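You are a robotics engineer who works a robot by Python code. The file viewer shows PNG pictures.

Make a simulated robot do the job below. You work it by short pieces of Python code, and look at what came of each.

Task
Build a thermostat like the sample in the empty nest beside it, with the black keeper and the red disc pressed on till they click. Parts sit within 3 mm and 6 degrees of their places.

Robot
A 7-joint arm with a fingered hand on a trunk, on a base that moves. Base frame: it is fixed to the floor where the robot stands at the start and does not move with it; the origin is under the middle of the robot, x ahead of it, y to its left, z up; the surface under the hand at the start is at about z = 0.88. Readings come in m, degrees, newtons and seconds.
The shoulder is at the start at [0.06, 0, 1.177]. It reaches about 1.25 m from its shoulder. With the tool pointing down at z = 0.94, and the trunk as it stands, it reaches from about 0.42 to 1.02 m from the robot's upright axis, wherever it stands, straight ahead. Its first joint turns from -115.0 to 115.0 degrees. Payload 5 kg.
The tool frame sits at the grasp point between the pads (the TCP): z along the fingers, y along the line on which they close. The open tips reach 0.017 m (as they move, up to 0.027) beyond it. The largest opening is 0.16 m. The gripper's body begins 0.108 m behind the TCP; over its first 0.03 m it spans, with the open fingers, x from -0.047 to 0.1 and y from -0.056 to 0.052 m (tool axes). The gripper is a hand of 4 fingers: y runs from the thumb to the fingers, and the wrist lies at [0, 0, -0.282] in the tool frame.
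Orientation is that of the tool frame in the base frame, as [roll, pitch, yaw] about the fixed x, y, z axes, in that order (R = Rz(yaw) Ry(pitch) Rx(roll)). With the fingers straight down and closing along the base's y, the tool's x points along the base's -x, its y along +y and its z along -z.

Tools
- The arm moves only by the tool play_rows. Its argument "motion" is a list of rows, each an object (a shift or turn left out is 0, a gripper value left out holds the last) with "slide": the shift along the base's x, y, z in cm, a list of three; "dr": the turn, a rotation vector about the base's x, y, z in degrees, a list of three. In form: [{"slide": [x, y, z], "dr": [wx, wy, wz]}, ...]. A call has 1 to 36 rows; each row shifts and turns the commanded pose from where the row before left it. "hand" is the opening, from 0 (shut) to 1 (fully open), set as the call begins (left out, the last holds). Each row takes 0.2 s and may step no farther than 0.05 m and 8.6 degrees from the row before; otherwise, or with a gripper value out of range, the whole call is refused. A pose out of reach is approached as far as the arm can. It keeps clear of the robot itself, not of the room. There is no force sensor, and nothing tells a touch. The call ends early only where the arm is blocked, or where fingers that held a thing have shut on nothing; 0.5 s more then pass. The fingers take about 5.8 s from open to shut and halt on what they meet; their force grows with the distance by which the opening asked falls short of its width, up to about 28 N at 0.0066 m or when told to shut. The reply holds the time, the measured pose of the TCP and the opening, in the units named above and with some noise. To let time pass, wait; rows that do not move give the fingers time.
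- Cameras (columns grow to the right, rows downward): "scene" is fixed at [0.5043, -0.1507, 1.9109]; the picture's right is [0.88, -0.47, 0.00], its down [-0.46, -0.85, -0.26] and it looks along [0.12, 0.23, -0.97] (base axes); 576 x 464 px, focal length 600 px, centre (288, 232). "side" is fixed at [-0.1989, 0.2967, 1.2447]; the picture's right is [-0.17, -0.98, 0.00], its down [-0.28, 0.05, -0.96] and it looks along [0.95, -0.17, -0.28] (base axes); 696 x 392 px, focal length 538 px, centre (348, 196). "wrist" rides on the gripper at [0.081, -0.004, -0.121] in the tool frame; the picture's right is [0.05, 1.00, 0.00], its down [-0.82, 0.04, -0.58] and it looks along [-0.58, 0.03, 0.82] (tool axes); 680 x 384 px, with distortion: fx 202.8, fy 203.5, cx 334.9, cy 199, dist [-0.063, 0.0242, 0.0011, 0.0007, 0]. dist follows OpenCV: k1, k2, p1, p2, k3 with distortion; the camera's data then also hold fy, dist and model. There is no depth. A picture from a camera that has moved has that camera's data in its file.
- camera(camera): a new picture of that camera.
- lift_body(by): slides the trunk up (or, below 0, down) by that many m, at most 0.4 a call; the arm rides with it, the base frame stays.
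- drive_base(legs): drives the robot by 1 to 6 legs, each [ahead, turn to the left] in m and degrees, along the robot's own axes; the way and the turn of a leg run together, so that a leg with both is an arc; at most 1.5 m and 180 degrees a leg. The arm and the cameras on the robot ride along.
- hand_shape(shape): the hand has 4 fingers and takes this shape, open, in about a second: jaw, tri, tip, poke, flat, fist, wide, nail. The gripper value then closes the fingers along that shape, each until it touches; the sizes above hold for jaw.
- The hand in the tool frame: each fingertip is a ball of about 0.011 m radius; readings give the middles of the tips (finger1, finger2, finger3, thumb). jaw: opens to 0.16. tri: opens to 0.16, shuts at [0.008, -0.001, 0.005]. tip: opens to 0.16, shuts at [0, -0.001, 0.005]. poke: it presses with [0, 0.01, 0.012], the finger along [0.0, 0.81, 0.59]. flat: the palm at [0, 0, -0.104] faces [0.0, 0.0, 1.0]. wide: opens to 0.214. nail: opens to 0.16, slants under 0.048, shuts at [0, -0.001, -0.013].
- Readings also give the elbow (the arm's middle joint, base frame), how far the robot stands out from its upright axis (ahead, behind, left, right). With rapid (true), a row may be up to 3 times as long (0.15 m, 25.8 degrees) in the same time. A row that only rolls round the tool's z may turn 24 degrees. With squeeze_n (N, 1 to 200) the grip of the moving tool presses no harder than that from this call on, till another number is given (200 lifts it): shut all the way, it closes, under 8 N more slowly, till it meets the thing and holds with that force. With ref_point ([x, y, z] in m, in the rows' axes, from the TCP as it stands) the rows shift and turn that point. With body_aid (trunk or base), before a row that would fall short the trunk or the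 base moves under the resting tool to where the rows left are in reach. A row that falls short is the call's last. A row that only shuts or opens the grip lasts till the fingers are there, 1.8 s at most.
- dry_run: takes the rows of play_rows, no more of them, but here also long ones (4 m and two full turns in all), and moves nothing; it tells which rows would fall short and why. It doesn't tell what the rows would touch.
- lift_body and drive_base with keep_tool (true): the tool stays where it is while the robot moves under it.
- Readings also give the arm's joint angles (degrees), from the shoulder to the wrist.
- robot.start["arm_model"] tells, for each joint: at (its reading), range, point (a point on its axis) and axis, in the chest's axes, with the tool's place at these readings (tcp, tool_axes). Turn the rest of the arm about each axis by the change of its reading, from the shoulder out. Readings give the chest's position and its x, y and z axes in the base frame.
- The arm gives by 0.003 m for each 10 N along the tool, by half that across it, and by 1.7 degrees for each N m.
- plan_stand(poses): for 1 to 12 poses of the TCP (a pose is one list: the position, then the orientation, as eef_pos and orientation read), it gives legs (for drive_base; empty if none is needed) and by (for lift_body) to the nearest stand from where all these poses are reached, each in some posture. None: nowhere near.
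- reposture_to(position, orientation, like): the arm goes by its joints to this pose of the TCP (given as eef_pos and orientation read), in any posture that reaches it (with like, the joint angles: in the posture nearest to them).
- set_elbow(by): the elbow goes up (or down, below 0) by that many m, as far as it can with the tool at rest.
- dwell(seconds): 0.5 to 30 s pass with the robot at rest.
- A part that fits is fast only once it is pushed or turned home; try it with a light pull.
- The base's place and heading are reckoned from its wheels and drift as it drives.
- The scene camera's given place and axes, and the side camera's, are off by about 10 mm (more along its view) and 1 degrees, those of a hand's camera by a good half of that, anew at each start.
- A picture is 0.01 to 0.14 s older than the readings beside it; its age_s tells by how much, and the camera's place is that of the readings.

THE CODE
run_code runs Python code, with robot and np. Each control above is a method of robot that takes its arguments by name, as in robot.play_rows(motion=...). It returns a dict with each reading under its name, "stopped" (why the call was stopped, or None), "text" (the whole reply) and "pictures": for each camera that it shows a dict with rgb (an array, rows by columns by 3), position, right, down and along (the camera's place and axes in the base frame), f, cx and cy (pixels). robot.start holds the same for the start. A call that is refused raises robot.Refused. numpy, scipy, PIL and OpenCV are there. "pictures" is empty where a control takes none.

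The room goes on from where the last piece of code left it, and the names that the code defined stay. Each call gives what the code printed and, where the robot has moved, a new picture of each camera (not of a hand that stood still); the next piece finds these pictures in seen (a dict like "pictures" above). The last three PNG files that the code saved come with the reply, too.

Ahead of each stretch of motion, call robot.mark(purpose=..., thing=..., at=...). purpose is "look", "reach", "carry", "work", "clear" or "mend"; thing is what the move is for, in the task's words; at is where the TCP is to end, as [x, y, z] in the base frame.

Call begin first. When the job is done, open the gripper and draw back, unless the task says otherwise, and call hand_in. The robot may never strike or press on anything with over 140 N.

Request:
begin()

```text
The code runs in /workdir/runs/start0.
time: 0.0
eef_pos: [0.4081, -0.1667, 1.1609]
orientation: [180.0, 0.0, 180.0]
opening: 0.1599
shape: jaw
fingertips: [[0.0305, 0.0906, 0.0067], [-0.0008, 0.0899, 0.0065], [-0.0293, 0.0904, 0.0077], [0.0001, -0.0926, 0.0033]]
joint angles: [44.8, -6.5, 17.7, 132.2, 2.5, 54.1, -118.7]
elbow: [0.057, 0.0224, 1.6784]
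trunk travel left (down, up): [-0.532, 0.458]
robot x, y, heading: [0.0006, 0.0023, 0.2]
stands out: [0.475, 0.31, 0.35, 0.35]
chest position: [0.0003, 0.0001, 1.1765]
chest axes: [[1.0, 0.0, 0.0], [0.0, 1.0, 0.0], [0.0, 0.0, 1.0]]
at 0 s; pictures: scene, wrist, side
```

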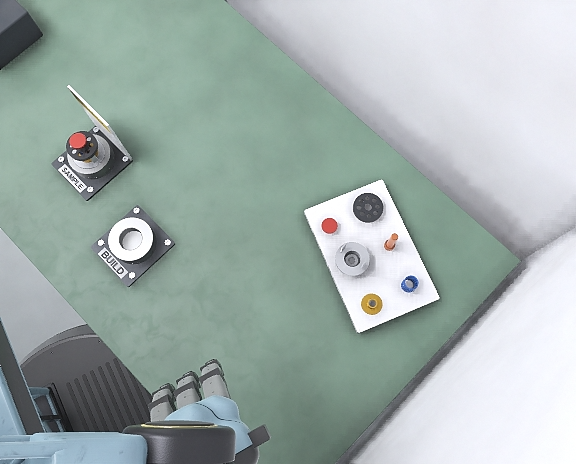

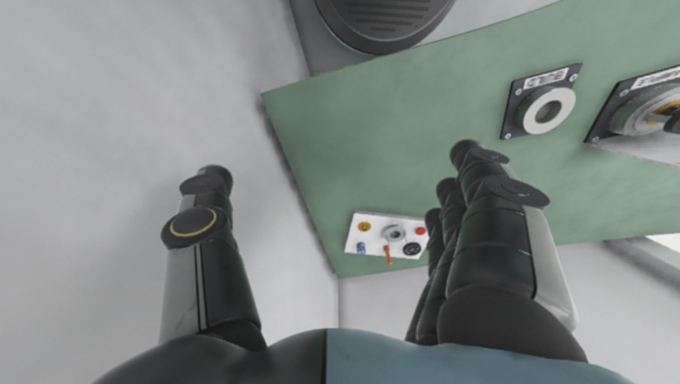

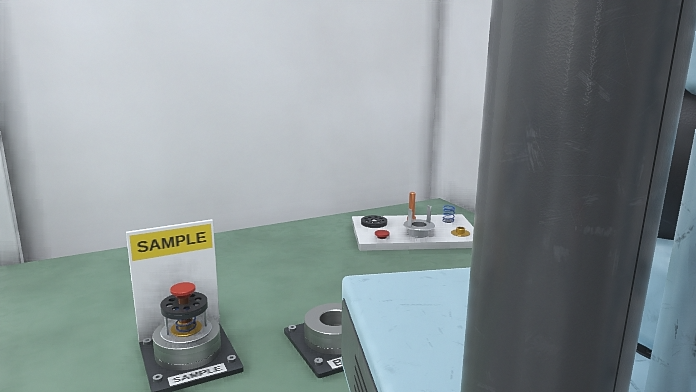

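```python
from PIL import Image
import cv2, os
print(robot.start.keys())
print(robot.start['arm_model'])
P=robot.start['pictures']
for k,v in P.items():
    print(k,{a:(b if a!='rgb' else b.shape) for a,b in v.items()})
def crop(img,box,s,name):
    x0,y0,x1,y1=box
    c=img[y0:y1,x0:x1]
    Image.fromarray(cv2.resize(c,None,fx=s,fy=s,interpolation=cv2.INTER_CUBIC)).save(name)
crop(P['side']['rgb'],(120,260,260,392),7,'a.png')
crop(P['side']['rgb'],(345,180,485,260),8,'b.png')
crop(P['scene']['rgb'],(295,170,445,340),6,'c.png')
```

```text
dict_keys(['stopped', 'text', 'time', 'eef_pos', 'orientation', 'opening', 'shape', 'fingertips', 'joint angles', 'elbow', 'trunk travel left (down, up)', 'robot x, y, heading', 'stands out', 'chest position', 'chest axes', 'pictures', 'arm_model'])
{'at': [44.77, -6.54, 17.69, 132.19, 2.48, 54.09, -118.65], 'range': [[-112.0, 112.0], [-18.0, 155.0], [-147.0, 147.0], [2.0, 147.0], [-164.0, 164.0], [-115.0, 115.0], [-172.0, 172.0]], 'point': [[0.06, 0.0, -0.0999], [0.06, 0.0, 0.0001], [0.0479, 0.012, 0.1489], [0.0578, 0.0205, 0.5007], [0.1858, -0.0472, 0.4491], [0.4085, -0.1687, 0.2653], [0.4085, -0.1687, 0.1953]], 'axis': [[0.0, 0.0, -1.0], [0.7042, 0.71, 0.0], [-0.0809, 0.0802, 0.9935], [0.4566, 0.889, -0.0346], [0.7107, -0.3879, -0.5868], [0.4794, 0.8776, 0.0005], [-0.0001, 0.0006, -1.0]], 'slides': [False, False, False, False, False, False, False], 'tcp': [0.4085, -0.1686, -0.0165], 'tool_axes': [[-1.0, -0.0001, 0.0001], [-0.0001, 1.0, 0.0006], [-0.0001, 0.0006, -1.0]]}
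scene {'position': array([ 0.5043, -0.1507,  1.9109]), 'right': array([ 0.8805, -0.4741,  0.    ]), 'down': array([-0.4579, -0.8503, -0.2593]), 'along': array([ 0.1229,  0.2283, -0.9658]), 'f': 600.5, 'cx': 288.0, 'cy': 232.0, 'age_s': 0.105, 'rgb': (464, 576, 3)}
wrist {'position': array([ 0.3278, -0.1722,  1.2806]), 'right': array([-0.0511,  0.9987,  0.0015]), 'down': array([0.8156, 0.0408, 0.5772]), 'along': array([ 0.5764,  0.0307, -0.8165]), 'f': 202.8, 'cx': 334.9, 'cy': 199.0, 'fy': 203.5, 'dist': array([-0.063 ,  0.0242,  0.0011,  0.0007,  0.    ]), 'model': 'radial', 'age_s': 0.098, 'rgb': (384, 680, 3)}
side {'position': array([-0.1989,  0.2967,  1.2447]), 'right': array([-0.1739, -0.9848,  0.    ]), 'down': array([-0.2756,  0.0487, -0.96  ]), 'along': array([ 0.9454, -0.1669, -0.2799]), 'f': 538.5, 'cx': 348.0, 'cy': 196.0, 'age_s': 0.086, 'rgb': (392, 696, 3)}
at 0 s; pictures: a.png, b.png, c.png
```

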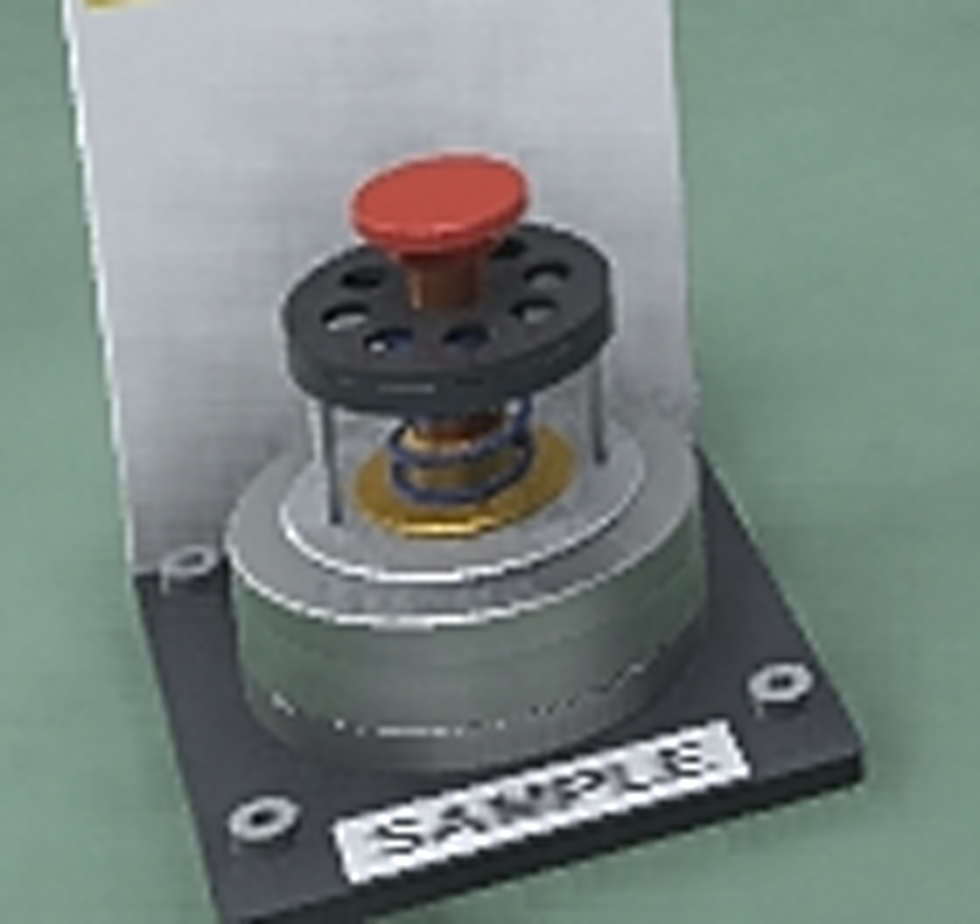

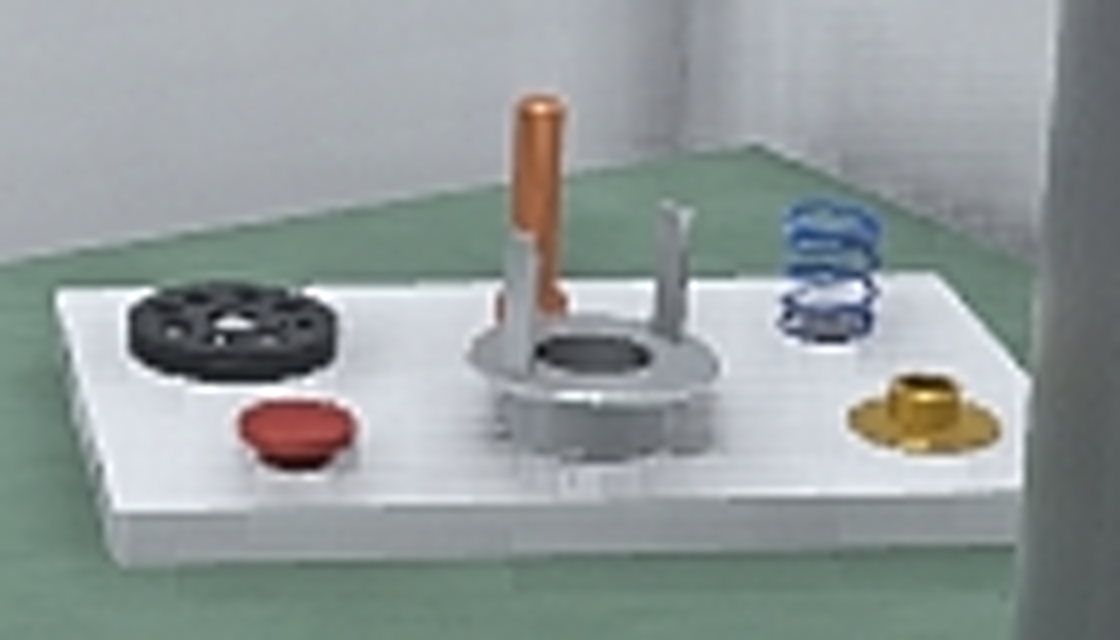

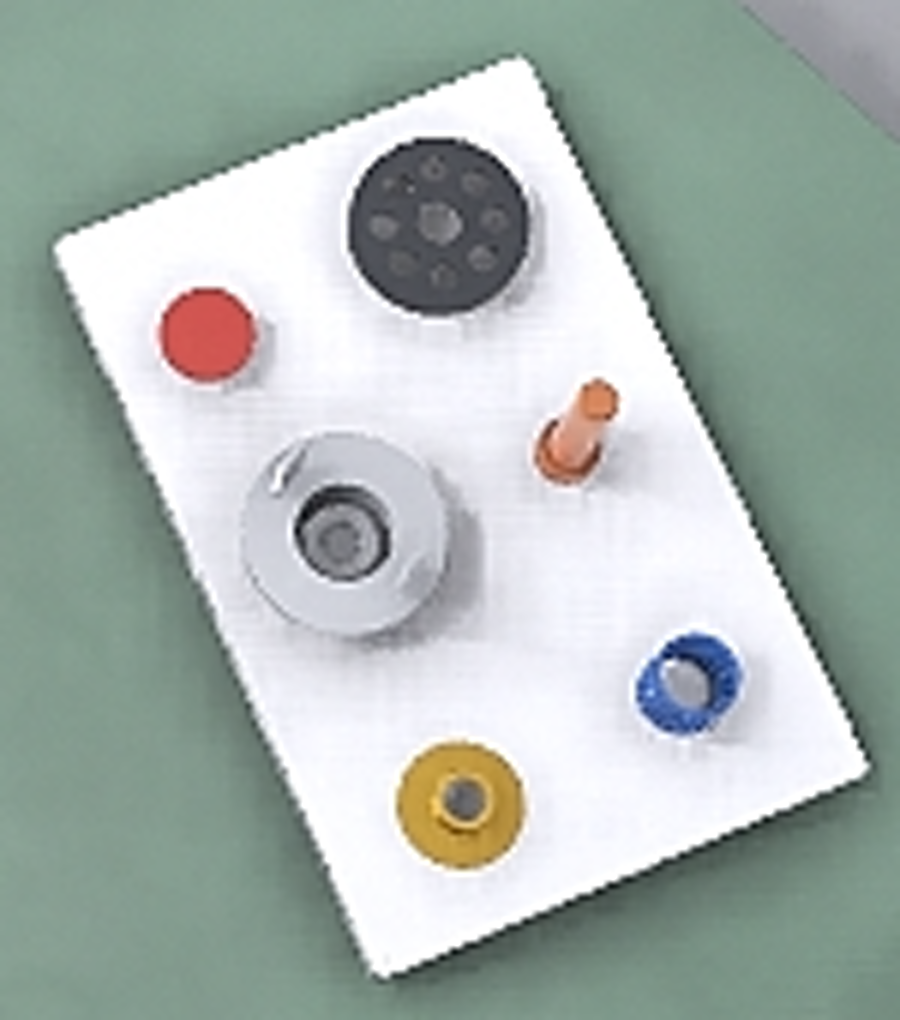

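```python
def grab(cam,n=8):
    ims=[]
    for i in range(n):
        r=robot.camera(camera=cam)
        p=r['pictures'][cam]
        ims.append(p['rgb'].astype(np.float32))
    p=dict(p); p['rgb']=np.clip(np.mean(ims,0)+0.5,0,255).astype(np.uint8); p['std']=np.std(ims,0).mean()
    return p
S0=grab('scene'); D0=grab('side'); W0=grab('wrist')
print(S0['std'],D0['std'],W0['std'])
def crop(img,box,s,name,grid=10):
    x0,y0,x1,y1=box
    c=img[y0:y1,x0:x1]
    o=cv2.resize(c,None,fx=s,fy=s,interpolation=cv2.INTER_LANCZOS4).copy()
    if grid:
        for x in range((x0//grid+1)*grid,x1,grid):
            X=int((x-x0+0.5)*s); cv2.line(o,(X,0),(X,8),(255,0,255),1); cv2.putText(o,str(x),(X-12,20),0,0.35,(255,0,255),1)
        for y in range((y0//grid+1)*grid,y1,grid):
            Y=int((y-y0+0.5)*s); cv2.line(o,(0,Y),(8,Y),(255,0,255),1); cv2.putText(o,str(y),(10,Y+4),0,0.35,(255,0,255),1)
    Image.fromarray(o).save(name)
crop(S0['rgb'],(40,75,190,295),5,'a.png')
crop(W0['rgb'],(490,50,680,180),6,'b.png')
crop(W0['rgb'],(335,200,440,275),10,'c.png')
print(robot.camera(camera='scene')['text'])
```

```text
0.76092273 0.7043938 5.9736323
taken
at 0 s; pictures: a.png, b.png, c.png
```

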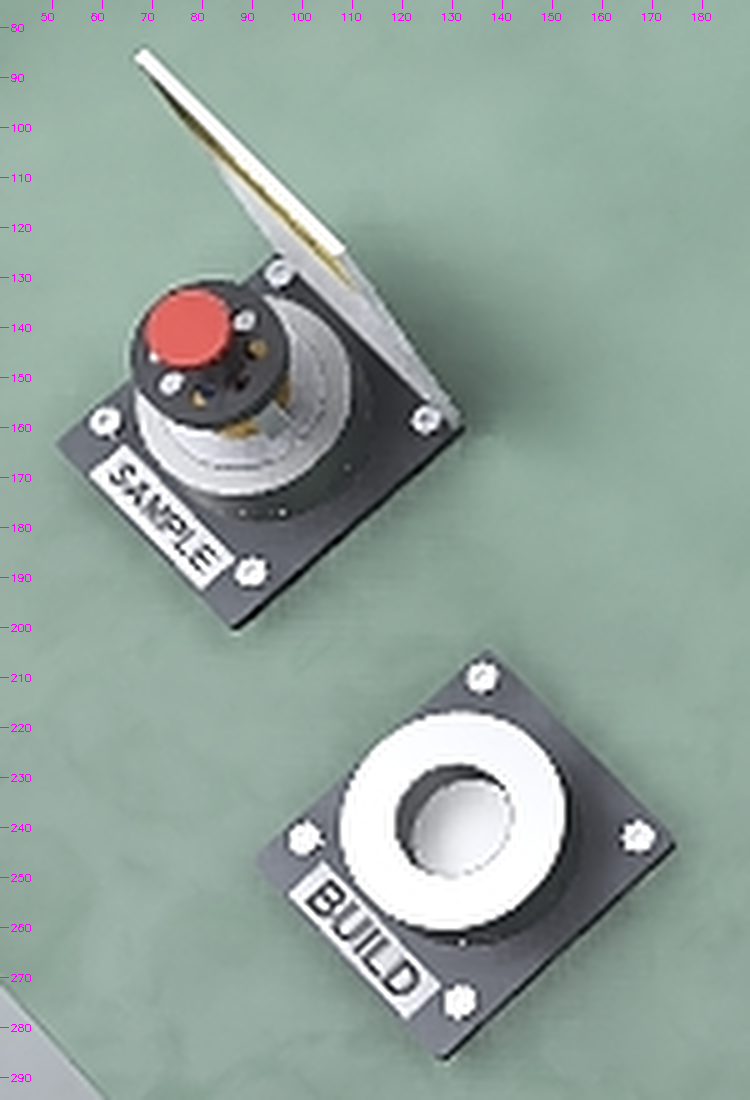

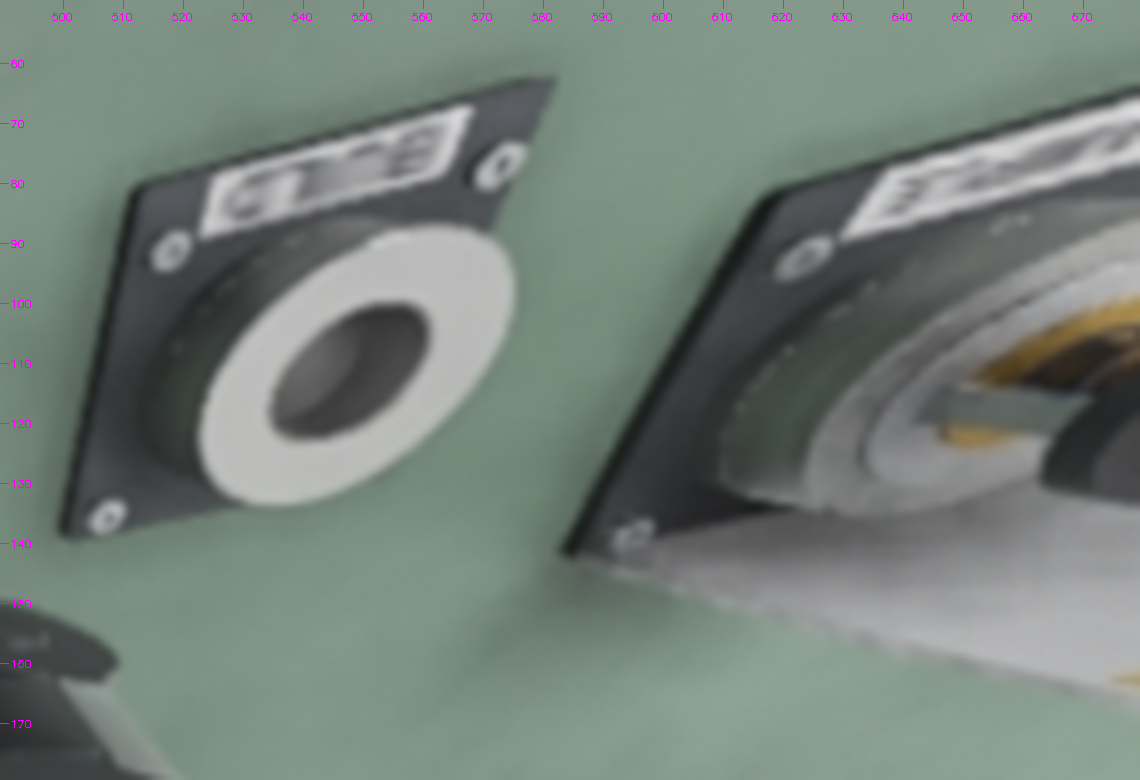

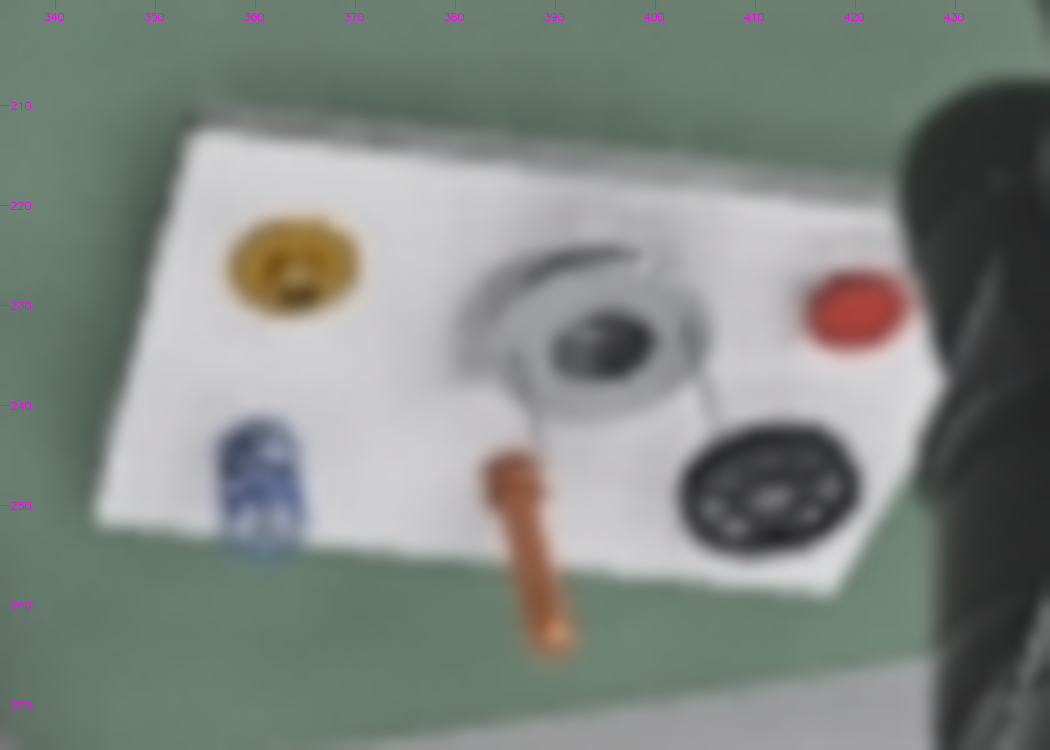

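```python
S0=grab('scene',16); D0=grab('side',16); W0=grab('wrist',24)
crop(D0['rgb'],(120,210,360,392),5,'a.png')
crop(D0['rgb'],(345,180,485,260),8,'b.png')
crop(S0['rgb'],(295,170,445,340),6,'c.png')
print(W0['position'],W0['along'])
```

```text
[ 0.3278 -0.1722  1.2806] [ 0.5764  0.0307 -0.8165]
at 0 s; pictures: a.png, b.png, c.png
```

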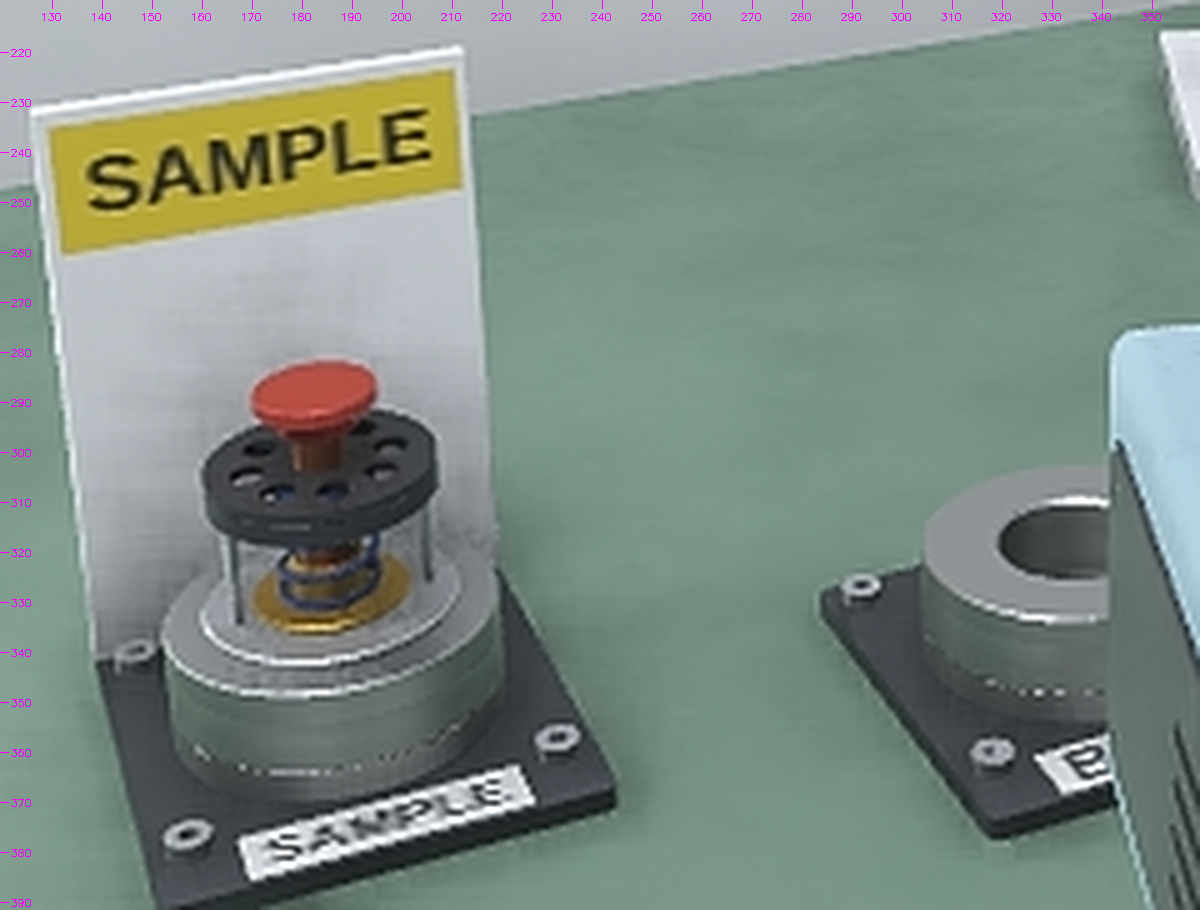

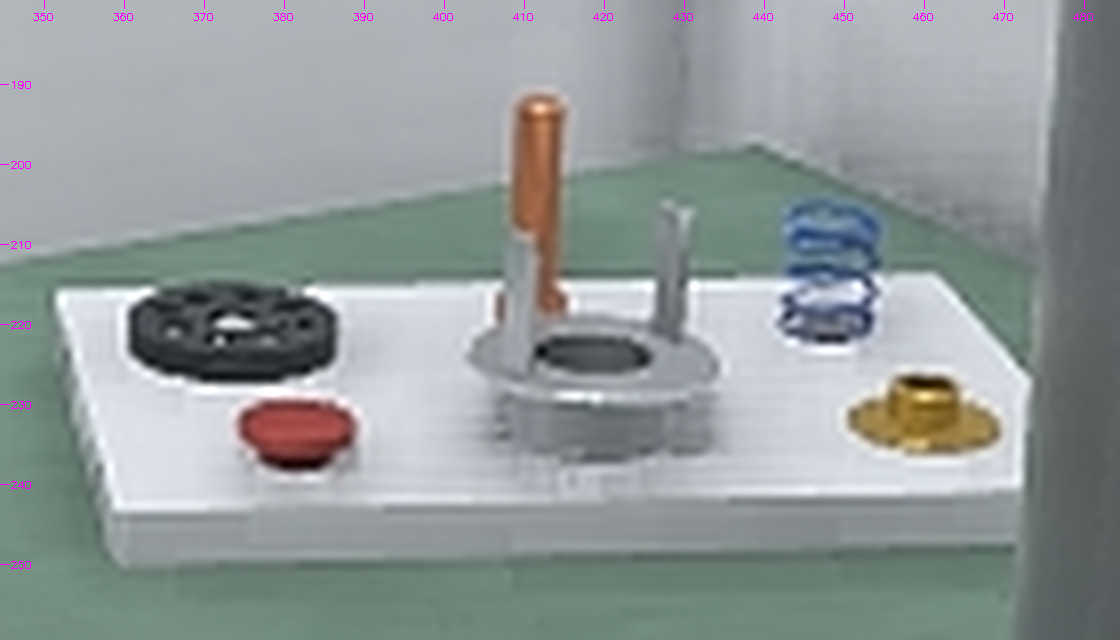

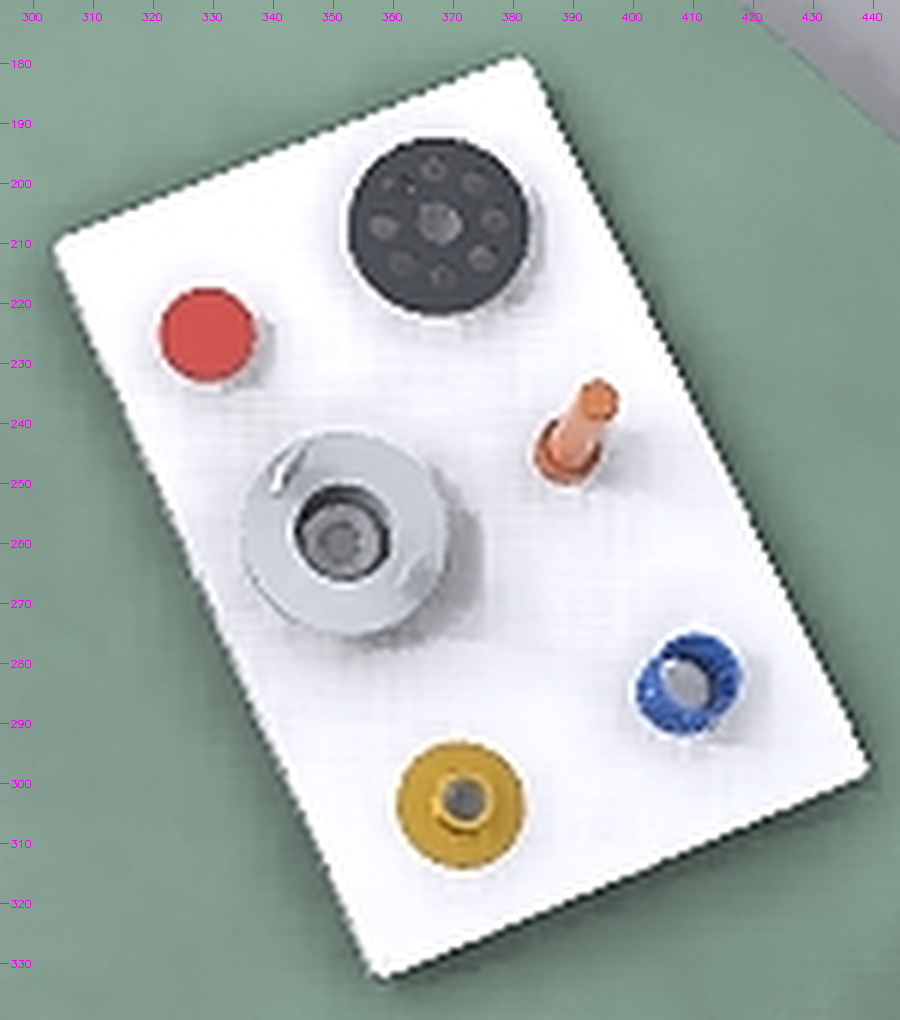

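```python
from scipy.spatial.transform import Rotation as Rot
from scipy.optimize import least_squares
np.set_printoptions(precision=4,suppress=True,linewidth=160)
def camR(p):
    M=np.array([p['right'],p['down'],p['along']]).T
    u,s,vt=np.linalg.svd(M); return u@vt
def proj_raw(p,pos,R,X):
    X=np.atleast_2d(X); c=(X-pos)@R
    x=c[:,0]/c[:,2]; y=c[:,1]/c[:,2]
    if 'dist' in p:
        k1,k2,p1,p2,k3=p['dist']; r2=x*x+y*y; f=1+k1*r2+k2*r2*r2+k3*r2**3
        x,y=x*f+2*p1*x*y+p2*(r2+2*x*x), y*f+p1*(r2+2*y*y)+2*p2*x*y
    return np.stack([p['f']*x+p['cx']-0.5,p.get('fy',p['f'])*y+p['cy']-0.5],1)
def corr(p,d):
    R=camR(p); return np.array(p['position'])+R@d[:3], R@Rot.from_rotvec(d[3:6]).as_matrix()
def cv(box,s,d): return {k:(box[0]+v[0]/s-0.5,box[1]+v[1]/s-0.5) for k,v in d.items()}
oS={**cv((40,75),5,dict(sFL=(279,272),sNL=(105,421),sNR=(251,572),sFR=(426,418),bFL=(483,677),bNL=(304,838),bNR=(459,1001),bFR=(638,835),nest=(452.5,821),sred=(188,328),sgL=(140,53),sgR=(343,250))),
    **cv((295,170),6,dict(tNL=(53,243),tFL=(524,53),tFR=(873,770),tNR=(378,982),red=(208,334),keep=(439,223),stem=(599,399),valve=(464,799),hous=(344,533)))}
oD={**cv((120,210),5,dict(sFL=(134,651),sNL=(188,833),sNR=(558,737),bFL=(861,585),bNL=(993,751),sred=(314,390),sgL=(31,111),sgR=(462,46))),
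    **cv((345,180),8,dict(tFL=(55,289),tNL=(112,513),tFR=(937,272),red=(297,422),keep=(233,317),stem=(540,103),valve=(926,382),hous=(594,355)))}
oW={**cv((490,50),6,dict(bNL=(499,166),bNR=(171,251),bFR=(108,517),sNR=(804,258),sFR=(633,535),nest=(351,370))),
    **cv((335,200),10,dict(tNR=(190,130),tFR=(93,522),tFL=(838,597),red=(857,312),keep=(772,495),stem=(553,638),valve=(298,290),hous=(603,347)))}
views=[('scene',S0,oS),('side',D0,oD),('wrist',W0,oW)]
CAL={k:np.zeros(6) for k in ['scene','side','wrist']}
def ray(cam,p,uv):
    pos,R=corr(p,CAL[cam]); uv=np.atleast_2d(uv).astype(float)
    K=np.array([[p['f'],0,p['cx']-0.5],[0,p.get('fy',p['f']),p['cy']-0.5],[0,0,1]])
    n=cv2.undistortPointsIter(uv.reshape(-1,1,2),K,np.array(p.get('dist',np.zeros(5)),float),None,None,(3,100,1e-9)).reshape(-1,2)
    d=np.c_[n,np.ones(len(n))]@R.T
    return pos,d/np.linalg.norm(d,axis=1)[:,None]
def onz(cam,p,uv,z):
    o,d=ray(cam,p,uv); return (o+d*((z-o[2])/d[:,2])[:,None]).squeeze()
def proj(cam,p,X): return proj_raw(p,*corr(p,CAL[cam]),X)
def BA(views,extra=None,verbose=True):
    names=sorted({k for v in views for k in v[2]})
    X0=[]
    for n in names:
        v=[v for v in views if n in v[2]][0]; X0.append(onz(v[0],v[1],v[2][n],0.91))
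    cams=['scene','side','wrist']
    def unpack(x): return {c:x[6*i:6*i+6] for i,c in enumerate(cams)},{n:x[18+3*i:21+3*i] for i,n in enumerate(names)}
    def res(x):
        C,X=unpack(x); r=[]
        for cam,p,o in views:
            pos,R=corr(p,C[cam]); ks=list(o)
            r+=list(((proj_raw(p,pos,R,np.array([X[k] for k in ks]))-np.array([o[k] for k in ks]))/0.4).ravel())
        for c in cams:
            k=0.6 if c=='wrist' else 1
            r+=list(C[c][:3]/(k*np.array([0.007,0.007,0.012])))+list(C[c][3:]/(k*np.radians(0.7)))
        for g in (['sFL','sNL','sNR','sFR','bFL','bNL','bNR','bFR'],['tNL','tFL','tFR','tNR']):
            z=np.array([X[k][2] for k in g]); r+=list((z-z.mean())/0.0002)
        r.append((X['sgL'][2]-X['sgR'][2])/0.0005)
        r+=list((np.mean([X[k][:2] for k in ['bFL','bNL','bNR','bFR']],0)-X['nest'][:2])/0.0005)
        if extra: r+=extra(C,X)
        return np.array(r)
    x0=np.r_[np.concatenate([CAL[c] for c in cams]),np.ravel(X0)]
    s=least_squares(res,x0,x_scale=0.001,loss='soft_l1',f_scale=2)
    C,X=unpack(s.x); sd=np.sqrt(np.diag(np.linalg.pinv(s.jac.T@s.jac))); Cs,Xs=unpack(sd)
    if verbose:
        print('cost',s.cost,len(s.fun))
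        for c in cams: print(c,C[c][:3]*1000,np.degrees(C[c][3:]),'+-',Cs[c][:3]*1000,np.degrees(Cs[c][3:]))
        for n in names: print(n,X[n],Xs[n]*1000)
        for cam,p,o in views:
            pos,R=corr(p,C[cam]); print(cam,{k:tuple(float(a) for a in np.round(proj_raw(p,pos,R,X[k])[0]-o[k],1)) for k in o})
    return C,X
C,X=BA(views); CAL.update(C)
```

```text
cost 9.583936408578108 135
scene [ 2.1561  3.3957 12.6755] [ 0.5046 -0.4526 -0.323 ] +- [5.4682 5.2495 8.9155] [0.2983 0.3348 0.3137]
side [ -2.1644  -0.208  -10.5561] [-0.7069  0.046  -0.4003] +- [5.3628 5.2658 8.7274] [0.2325 0.3216 0.1883]
wrist [ 0.076   1.271  -1.8335] [-0.277  -0.5323 -0.1632] +- [3.6063 3.7009 5.4757] [0.268  0.2772 0.2696]
bFL [0.4133 0.2626 0.881 ] [5.6206 5.7415 7.0664]
bFR [0.4381 0.1837 0.881 ] [5.5183 5.0865 7.0683]
bNL [0.3342 0.2378 0.881 ] [5.3777 5.366  7.057 ]
bNR [0.3587 0.1588 0.881 ] [5.2674 4.7363 7.0673]
hous [0.7044 0.0025 0.9034] [7.3407 4.6931 7.2069]
keep [0.7772 0.0725 0.8906] [8.2038 5.293  7.4512]
nest [0.3855 0.2107 0.9051] [5.3694 5.2147 6.8944]
red [0.7009 0.0744 0.8918] [7.3442 5.0312 7.2975]
sFL [0.4109 0.4422 0.881 ] [6.0227 7.6552 7.0707]
sFR [0.4356 0.3629 0.881 ] [5.8751 6.8748 7.0708]
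sNL [0.3318 0.4173 0.881 ] [5.7919 7.2425 7.07  ]
sNR [0.3562 0.3379 0.881 ] [5.6344 6.4097 7.0686]
sgL [0.4146 0.452  1.0229] [5.6549 7.5958 5.8125]
sgR [0.4453 0.3563 1.0229] [5.4852 6.6149 5.8113]
sred [0.3832 0.3898 0.9618] [5.5903 6.9197 6.3007]
stem [ 0.7765 -0.0038  0.9431] [8.0296 4.8863 6.9595]
tFL [0.8286 0.1087 0.8828] [8.8689 5.725  7.4861]
tFR [ 0.8068 -0.1242  0.8828] [8.6246 4.9132 7.4875]
tNL [0.6758 0.1227 0.8827] [7.1651 5.2772 7.4719]
tNR [ 0.6537 -0.1106  0.8828] [6.8903 4.4041 7.4814]
valve [ 0.6983 -0.0781  0.8939] [7.3364 4.5143 7.3219]
scene {'sFL': (-0.1, -0.1), 'sNL': (0.0, -0.2), 'sNR': (0.1, -0.0), 'sFR': (-0.0, 0.0), 'bFL': (-0.2, 0.1), 'bNL': (0.1, 0.0), 'bNR': (0.1, 0.1), 'bFR': (0.1, 0.1), 'nest': (-0.1, -0.2), 'sred': (0.0, 0.1), 'sgL': (-0.0, 0.0), 'sgR': (0.0, 0.1), 'tNL': (-0.1, -0.1), 'tFL': (0.0, 0.0), 'tFR': (-0.1, -0.1), 'tNR': (0.1, -0.0), 'red': (0.0, 0.0), 'keep': (-0.0, 0.1), 'stem': (-0.0, 0.2), 'valve': (0.0, -0.0), 'hous': (0.1, -0.0)}
side {'sFL': (0.1, -0.0), 'sNL': (0.1, 0.1), 'sNR': (-0.1, 0.0), 'bFL': (-0.0, -0.1), 'bNL': (-0.0, -0.0), 'sred': (-0.1, -0.0), 'sgL': (-0.0, -0.0), 'sgR': (-0.1, 0.0), 'tFL': (-0.3, -0.1), 'tNL': (0.1, -0.1), 'tFR': (0.1, -0.1), 'red': (0.0, 0.1), 'keep': (0.0, 0.2), 'stem': (-0.1, 0.1), 'valve': (0.1, 0.1), 'hous': (-0.0, -0.1)}
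wrist {'bNL': (-0.0, -0.2), 'bNR': (0.1, -0.1), 'bFR': (0.1, -0.1), 'sNR': (-0.1, -0.1), 'sFR': (0.0, 0.1), 'nest': (-0.2, 0.4), 'tNR': (0.1, -0.2), 'tFR': (-0.0, 0.1), 'tFL': (-0.5, -0.4), 'red': (0.1, 0.2), 'keep': (0.1, 0.4), 'stem': (0.1, 0.3), 'valve': (0.1, 0.1), 'hous': (0.0, -0.2)}
at 0 s; pictures: none, as the robot has not moved
```

```python
r=robot.camera(camera='wrist'); print(r.keys())
print(robot.play_rows.__doc__)
def overlay(cam,p,box,s,name,curves=(),pts=(),grid=10,gain=1.0,gamma=1.0):
    x0,y0,x1,y1=box
    c=p['rgb'][y0:y1,x0:x1].astype(np.float32)
    c=np.clip(255*(np.clip(c*gain/255,0,1))**gamma,0,255)
    o=np.clip(cv2.resize(c,None,fx=s,fy=s,interpolation=cv2.INTER_CUBIC),0,255).astype(np.uint8).copy()
    cols=[(255,0,0),(0,255,0),(0,128,255),(255,255,0),(255,0,255),(0,255,255)]
    for i,cu in enumerate(curves):
        uv=(proj(cam,p,cu)-[x0,y0]+0.5)*s-0.5
        for q in uv:
            if abs(q).max()<1e4: cv2.circle(o,(int(round(q[0])),int(round(q[1]))),1,cols[i%6],-1)
    for i,q in enumerate(pts):
        q=((proj(cam,p,q)-[x0,y0]+0.5)*s-0.5)[0]
        cv2.drawMarker(o,(int(round(q[0])),int(round(q[1]))),cols[i%6],cv2.MARKER_CROSS,10,1)
    if grid:
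        for x in range((x0//grid+1)*grid,x1,grid):
            Xp=int((x-x0+0.5)*s); cv2.line(o,(Xp,0),(Xp,8),(255,0,255),1); cv2.putText(o,str(x),(Xp-12,20),0,0.35,(255,0,255),1)
        for y in range((y0//grid+1)*grid,y1,grid):
            Y=int((y-y0+0.5)*s); cv2.line(o,(0,Y),(8,Y),(255,0,255),1); cv2.putText(o,str(y),(10,Y+4),0,0.35,(255,0,255),1)
    if name: Image.fromarray(o).save(name)
    return o
def circ(c,r,n=48,nrm=(0,0,1)):
    nrm=np.array(nrm,float); nrm/=np.linalg.norm(nrm)
    a=np.cross([0,1,0],nrm); a/=np.linalg.norm(a); b=np.cross(nrm,a)
    t=np.linspace(0,2*np.pi,n,endpoint=False)
    return np.array(c)+r*(np.cos(t)[:,None]*a+np.sin(t)[:,None]*b)
def ball(cam,p,c,r=0.011):
    o,_=corr(p,CAL[cam]); return circ(c,r,36,np.array(c)-o)
st=robot.start
R0=Rot.from_euler('xyz',st['orientation'],degrees=True).as_matrix()
tips=np.array([0.4085,-0.1684,1.16])+np.array(st['fingertips'])@R0.T
overlay('scene',S0,(120,340,290,464),6,'a.png',[ball('scene',S0,t) for t in tips])
overlay('wrist',W0,(140,120,600,384),3,'b.png',[ball('wrist',W0,t) for t in tips],grid=20,gamma=0.7)
p0=np.array([0.4085,-0.1684,1.16])
for dz in (0,0.1):
    pts=[[0.704,0.003,1.0],[0.704,0.003,0.92],[0.78,0.07,0.89],[0.7,0.05,1.02],[0.386,0.211,1.02],[0.386,0.211,0.91]]
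    yaws=[24,24,24,24,-60,-60]
    rows=[];q=p0;y=0
    for a,b in zip(pts,yaws):
        a=np.array(a)+[0,0,dz]; rows.append(dict(slide=list((a-q)*100),dr=[0,0,b-y])); q=a;y=b
    print(robot.dry_run(motion=rows)['text'])
```

```text
dict_keys(['stopped', 'text', 'taken', 'pictures'])
None
every row is in reach
fingertips at the last pose, as now bent (base frame): [[0.449, 0.282, 0.904], [0.464, 0.256, 0.904], [0.479, 0.23, 0.904], [0.306, 0.165, 0.907]]
every row is in reach
fingertips at the last pose, as now bent (base frame): [[0.449, 0.282, 1.004], [0.464, 0.256, 1.004], [0.479, 0.23, 1.004], [0.306, 0.165, 1.007]]
at 0 s; pictures: scene, wrist, side, a.png, b.png
```

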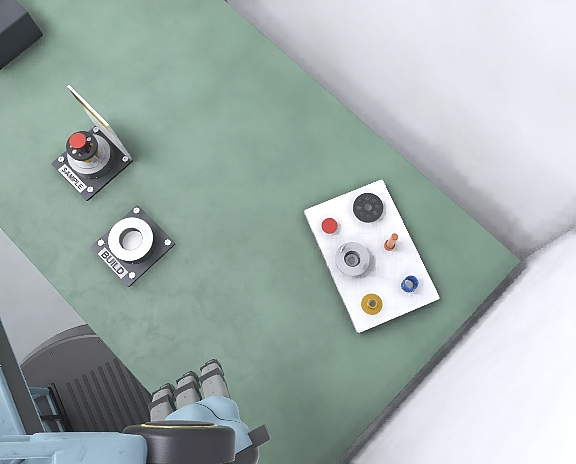

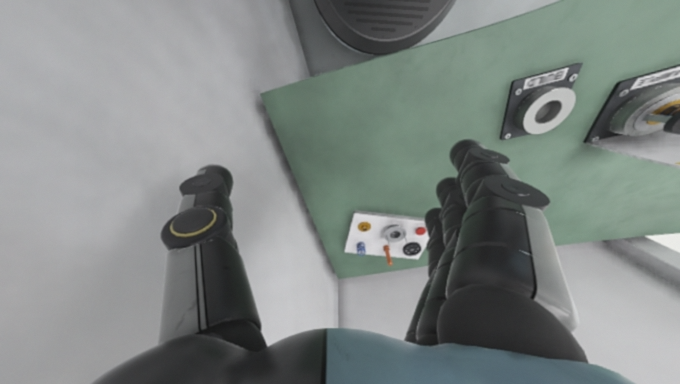

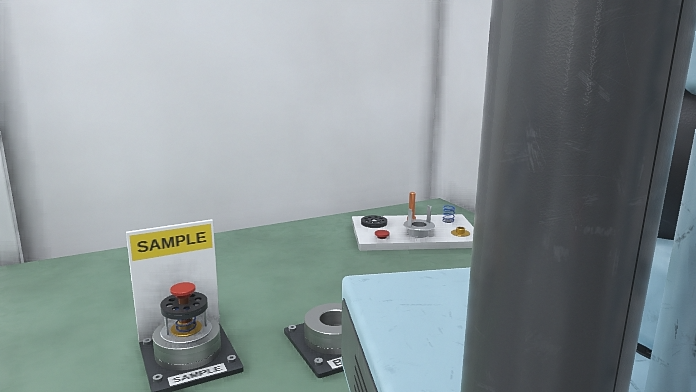

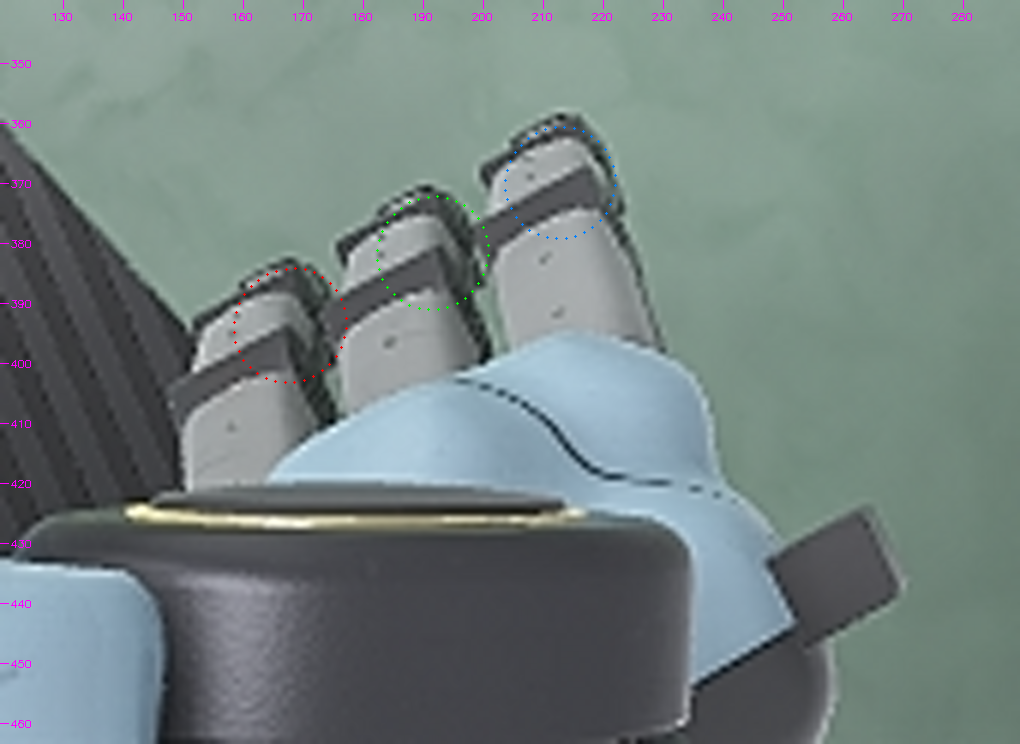

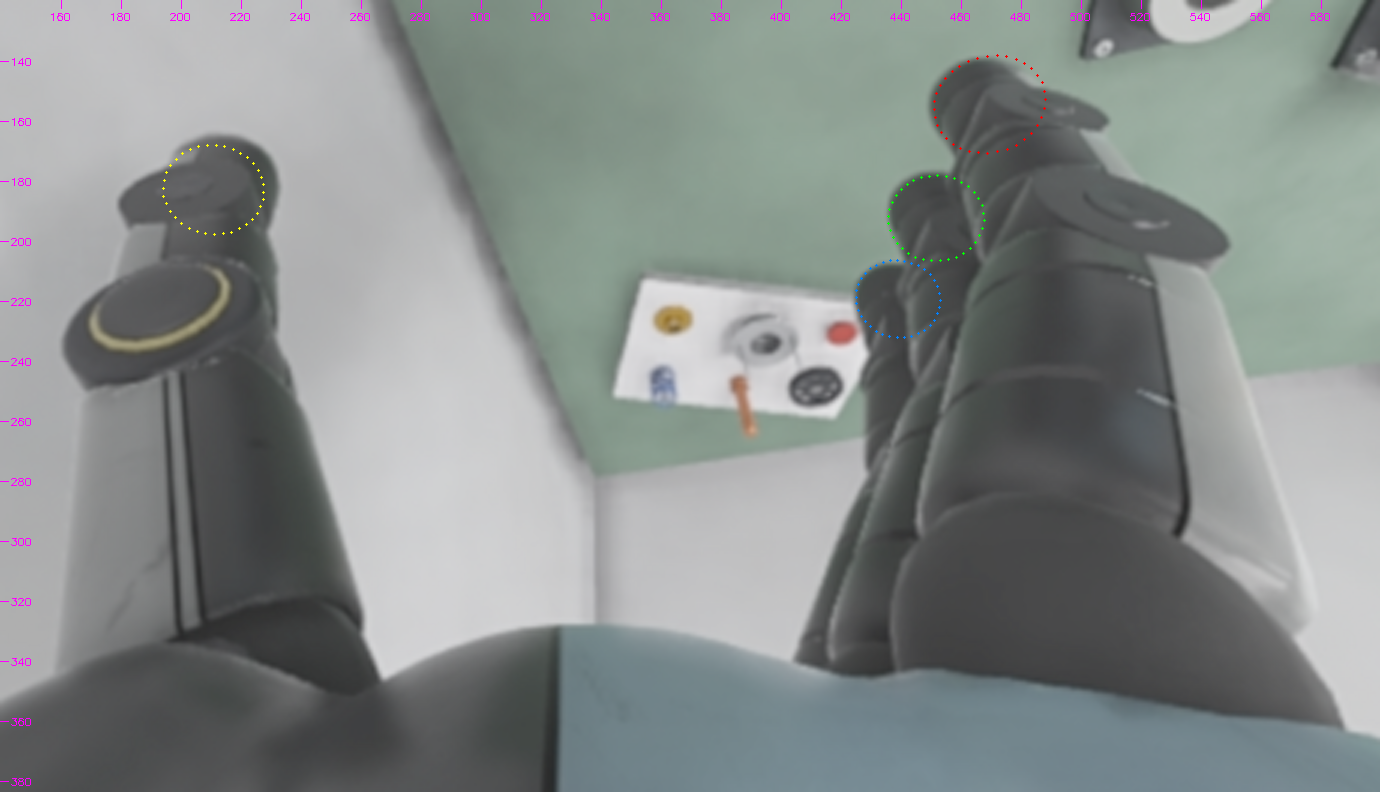

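```python
from scipy.ndimage import map_coordinates, gaussian_filter
def edge_pts(cam,p,P3,T3,half=2.0,minc=6,chan=None):
    # P3 points on curve, T3 points a bit along the curve; returns edge pixel, normal, strength
    uv=proj(cam,p,P3); t=proj(cam,p,T3)-uv; t/=np.linalg.norm(t,axis=1)[:,None]; n=np.c_[t[:,1],-t[:,0]]
    s=np.arange(-half-0.5,half+0.51,0.1)
    Q=uv[:,None,:]+s[None,:,None]*n[:,None,:]
    if '_f' not in p: p['_f']=[gaussian_filter(p['rgb'][:,:,c].astype(float),0.5) for c in range(3)]
    V=np.stack([map_coordinates(p['_f'][c],[Q[...,1],Q[...,0]],order=3,mode='nearest') for c in range(3)],-1)
    G=V[:,10:]-V[:,:-10]; ss=s[5:-5]
    g=np.linalg.norm(G,axis=-1)/1.732 if chan is None else G@np.array(chan,float)
    i=g.argmax(1); w=g.max(1); ok=(i>0)&(i<len(ss)-1)&(w>minc)
    return uv+ss[i][:,None]*n,n,ok*1.0
def cpts(c,r,t): return np.array(c)+r*np.c_[np.cos(t),np.sin(t),0*t]
def fit_model(model,x0,sig,iters=4,half=2.0,minc=6):
    # model(x)-> list of (cam,p,centre,r,angles[,chan])
    x0=np.array(x0,float); x=x0.copy(); sig=np.array(sig,float)
    for it in range(iters):
        E=[edge_pts(m[0],m[1],cpts(m[2],m[3],m[4]),cpts(m[2],m[3],m[4]+1e-3),half if it<2 else min(half,1.2),minc,m[5] if len(m)>5 else None) for m in model(x)]
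        def res(x):
            r=[(((proj(m[0],m[1],cpts(m[2],m[3],m[4]))-e[0])*e[1]).sum(1)*e[2])/0.3 for m,e in zip(model(x),E)]
            return np.concatenate(r+[(x-x0)/sig])
        s=least_squares(res,x,x_scale=0.001,loss='cauchy'); x=s.x
    nok=sum(e[2].sum() for e in E)
    return x,(round(float(np.sqrt((s.fun**2).sum()/max(nok,1))*0.3),2),int(nok))
def arc(a,b,n=40): return np.radians(np.linspace(a,b,n))
FULL=arc(0,354,60)
def fitc(vs,c,r,sig=(.003,.003,.003,.003),**k):
    return fit_model(lambda x:[(v[0],v[1],x[:3],x[3],v[2] if len(v)>2 else FULL)+tuple(v[3:]) for v in vs],list(c)+[r],sig,**k)
print('s red',fitc([('scene',S0,arc(20,200)),('side',D0,arc(-80,100))],X['sred'],0.014,sig=(.001,.001,.001,.003)))
print('nest out',fitc([('scene',S0),('side',D0,arc(0,100)),('wrist',W0)],X['nest'],0.039))
print('nest in',fitc([('scene',S0),('side',D0,arc(90,170)),('wrist',W0)],X['nest'],0.02))
print('hous flange',fitc([('scene',S0)],X['hous'],0.029,sig=(.003,.003,1e-5,.003)))
print('hous bore',fitc([('scene',S0),('side',D0)],X['hous'],0.014))
print('red',fitc([('scene',S0)],X['red'],0.014,sig=(.003,.003,1e-5,.003)))
print('keep',fitc([('scene',S0)],X['keep']-[0,0,.004],0.026,sig=(.003,.003,1e-5,.003)))
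print('valve',fitc([('scene',S0)],[.6983,-.0781,.885],0.018,sig=(.003,.003,1e-5,.003)))
sc=np.mean([X[k] for k in ['sFL','sNL','sNR','sFR']],0); print(sc)
def C_(c,z,r,n=60): return circ([c[0],c[1],z],r,n)
cur=[C_(sc,.9051,.039),C_(sc,.9071,.0295),C_(sc,.909,.018),C_(sc,.944,.026),C_(sc,.936,.026),C_(sc,.9618,.014)]
overlay('side',D0,(140,275,230,375),11,'a.png',cur)
overlay('scene',S0,(55,120,125,190),14,'b.png',cur)
overlay('scene',S0,(325,235,380,285),18,'c.png',[],gamma=2.0)
```

```text
s red (array([0.3821, 0.3903, 0.9621, 0.0149]), (0.41, 69))
nest out (array([0.3859, 0.2105, 0.905 , 0.0384]), (0.24, 160))
nest in (array([0.386 , 0.2105, 0.9049, 0.0198]), (0.33, 160))
hous flange (array([0.7047, 0.0026, 0.9034, 0.0292]), (0.32, 59))
hous bore (array([0.7043, 0.0026, 0.9034, 0.0139]), (0.21, 119))
red (array([0.7007, 0.0743, 0.8918, 0.0142]), (0.15, 60))
keep (array([0.7779, 0.0728, 0.8866, 0.0272]), (0.26, 60))
valve (array([ 0.6983, -0.0786,  0.885 ,  0.0181]), (0.12, 60))
[0.3836 0.3901 0.881 ]
at 0 s; pictures: a.png, b.png, c.png
```

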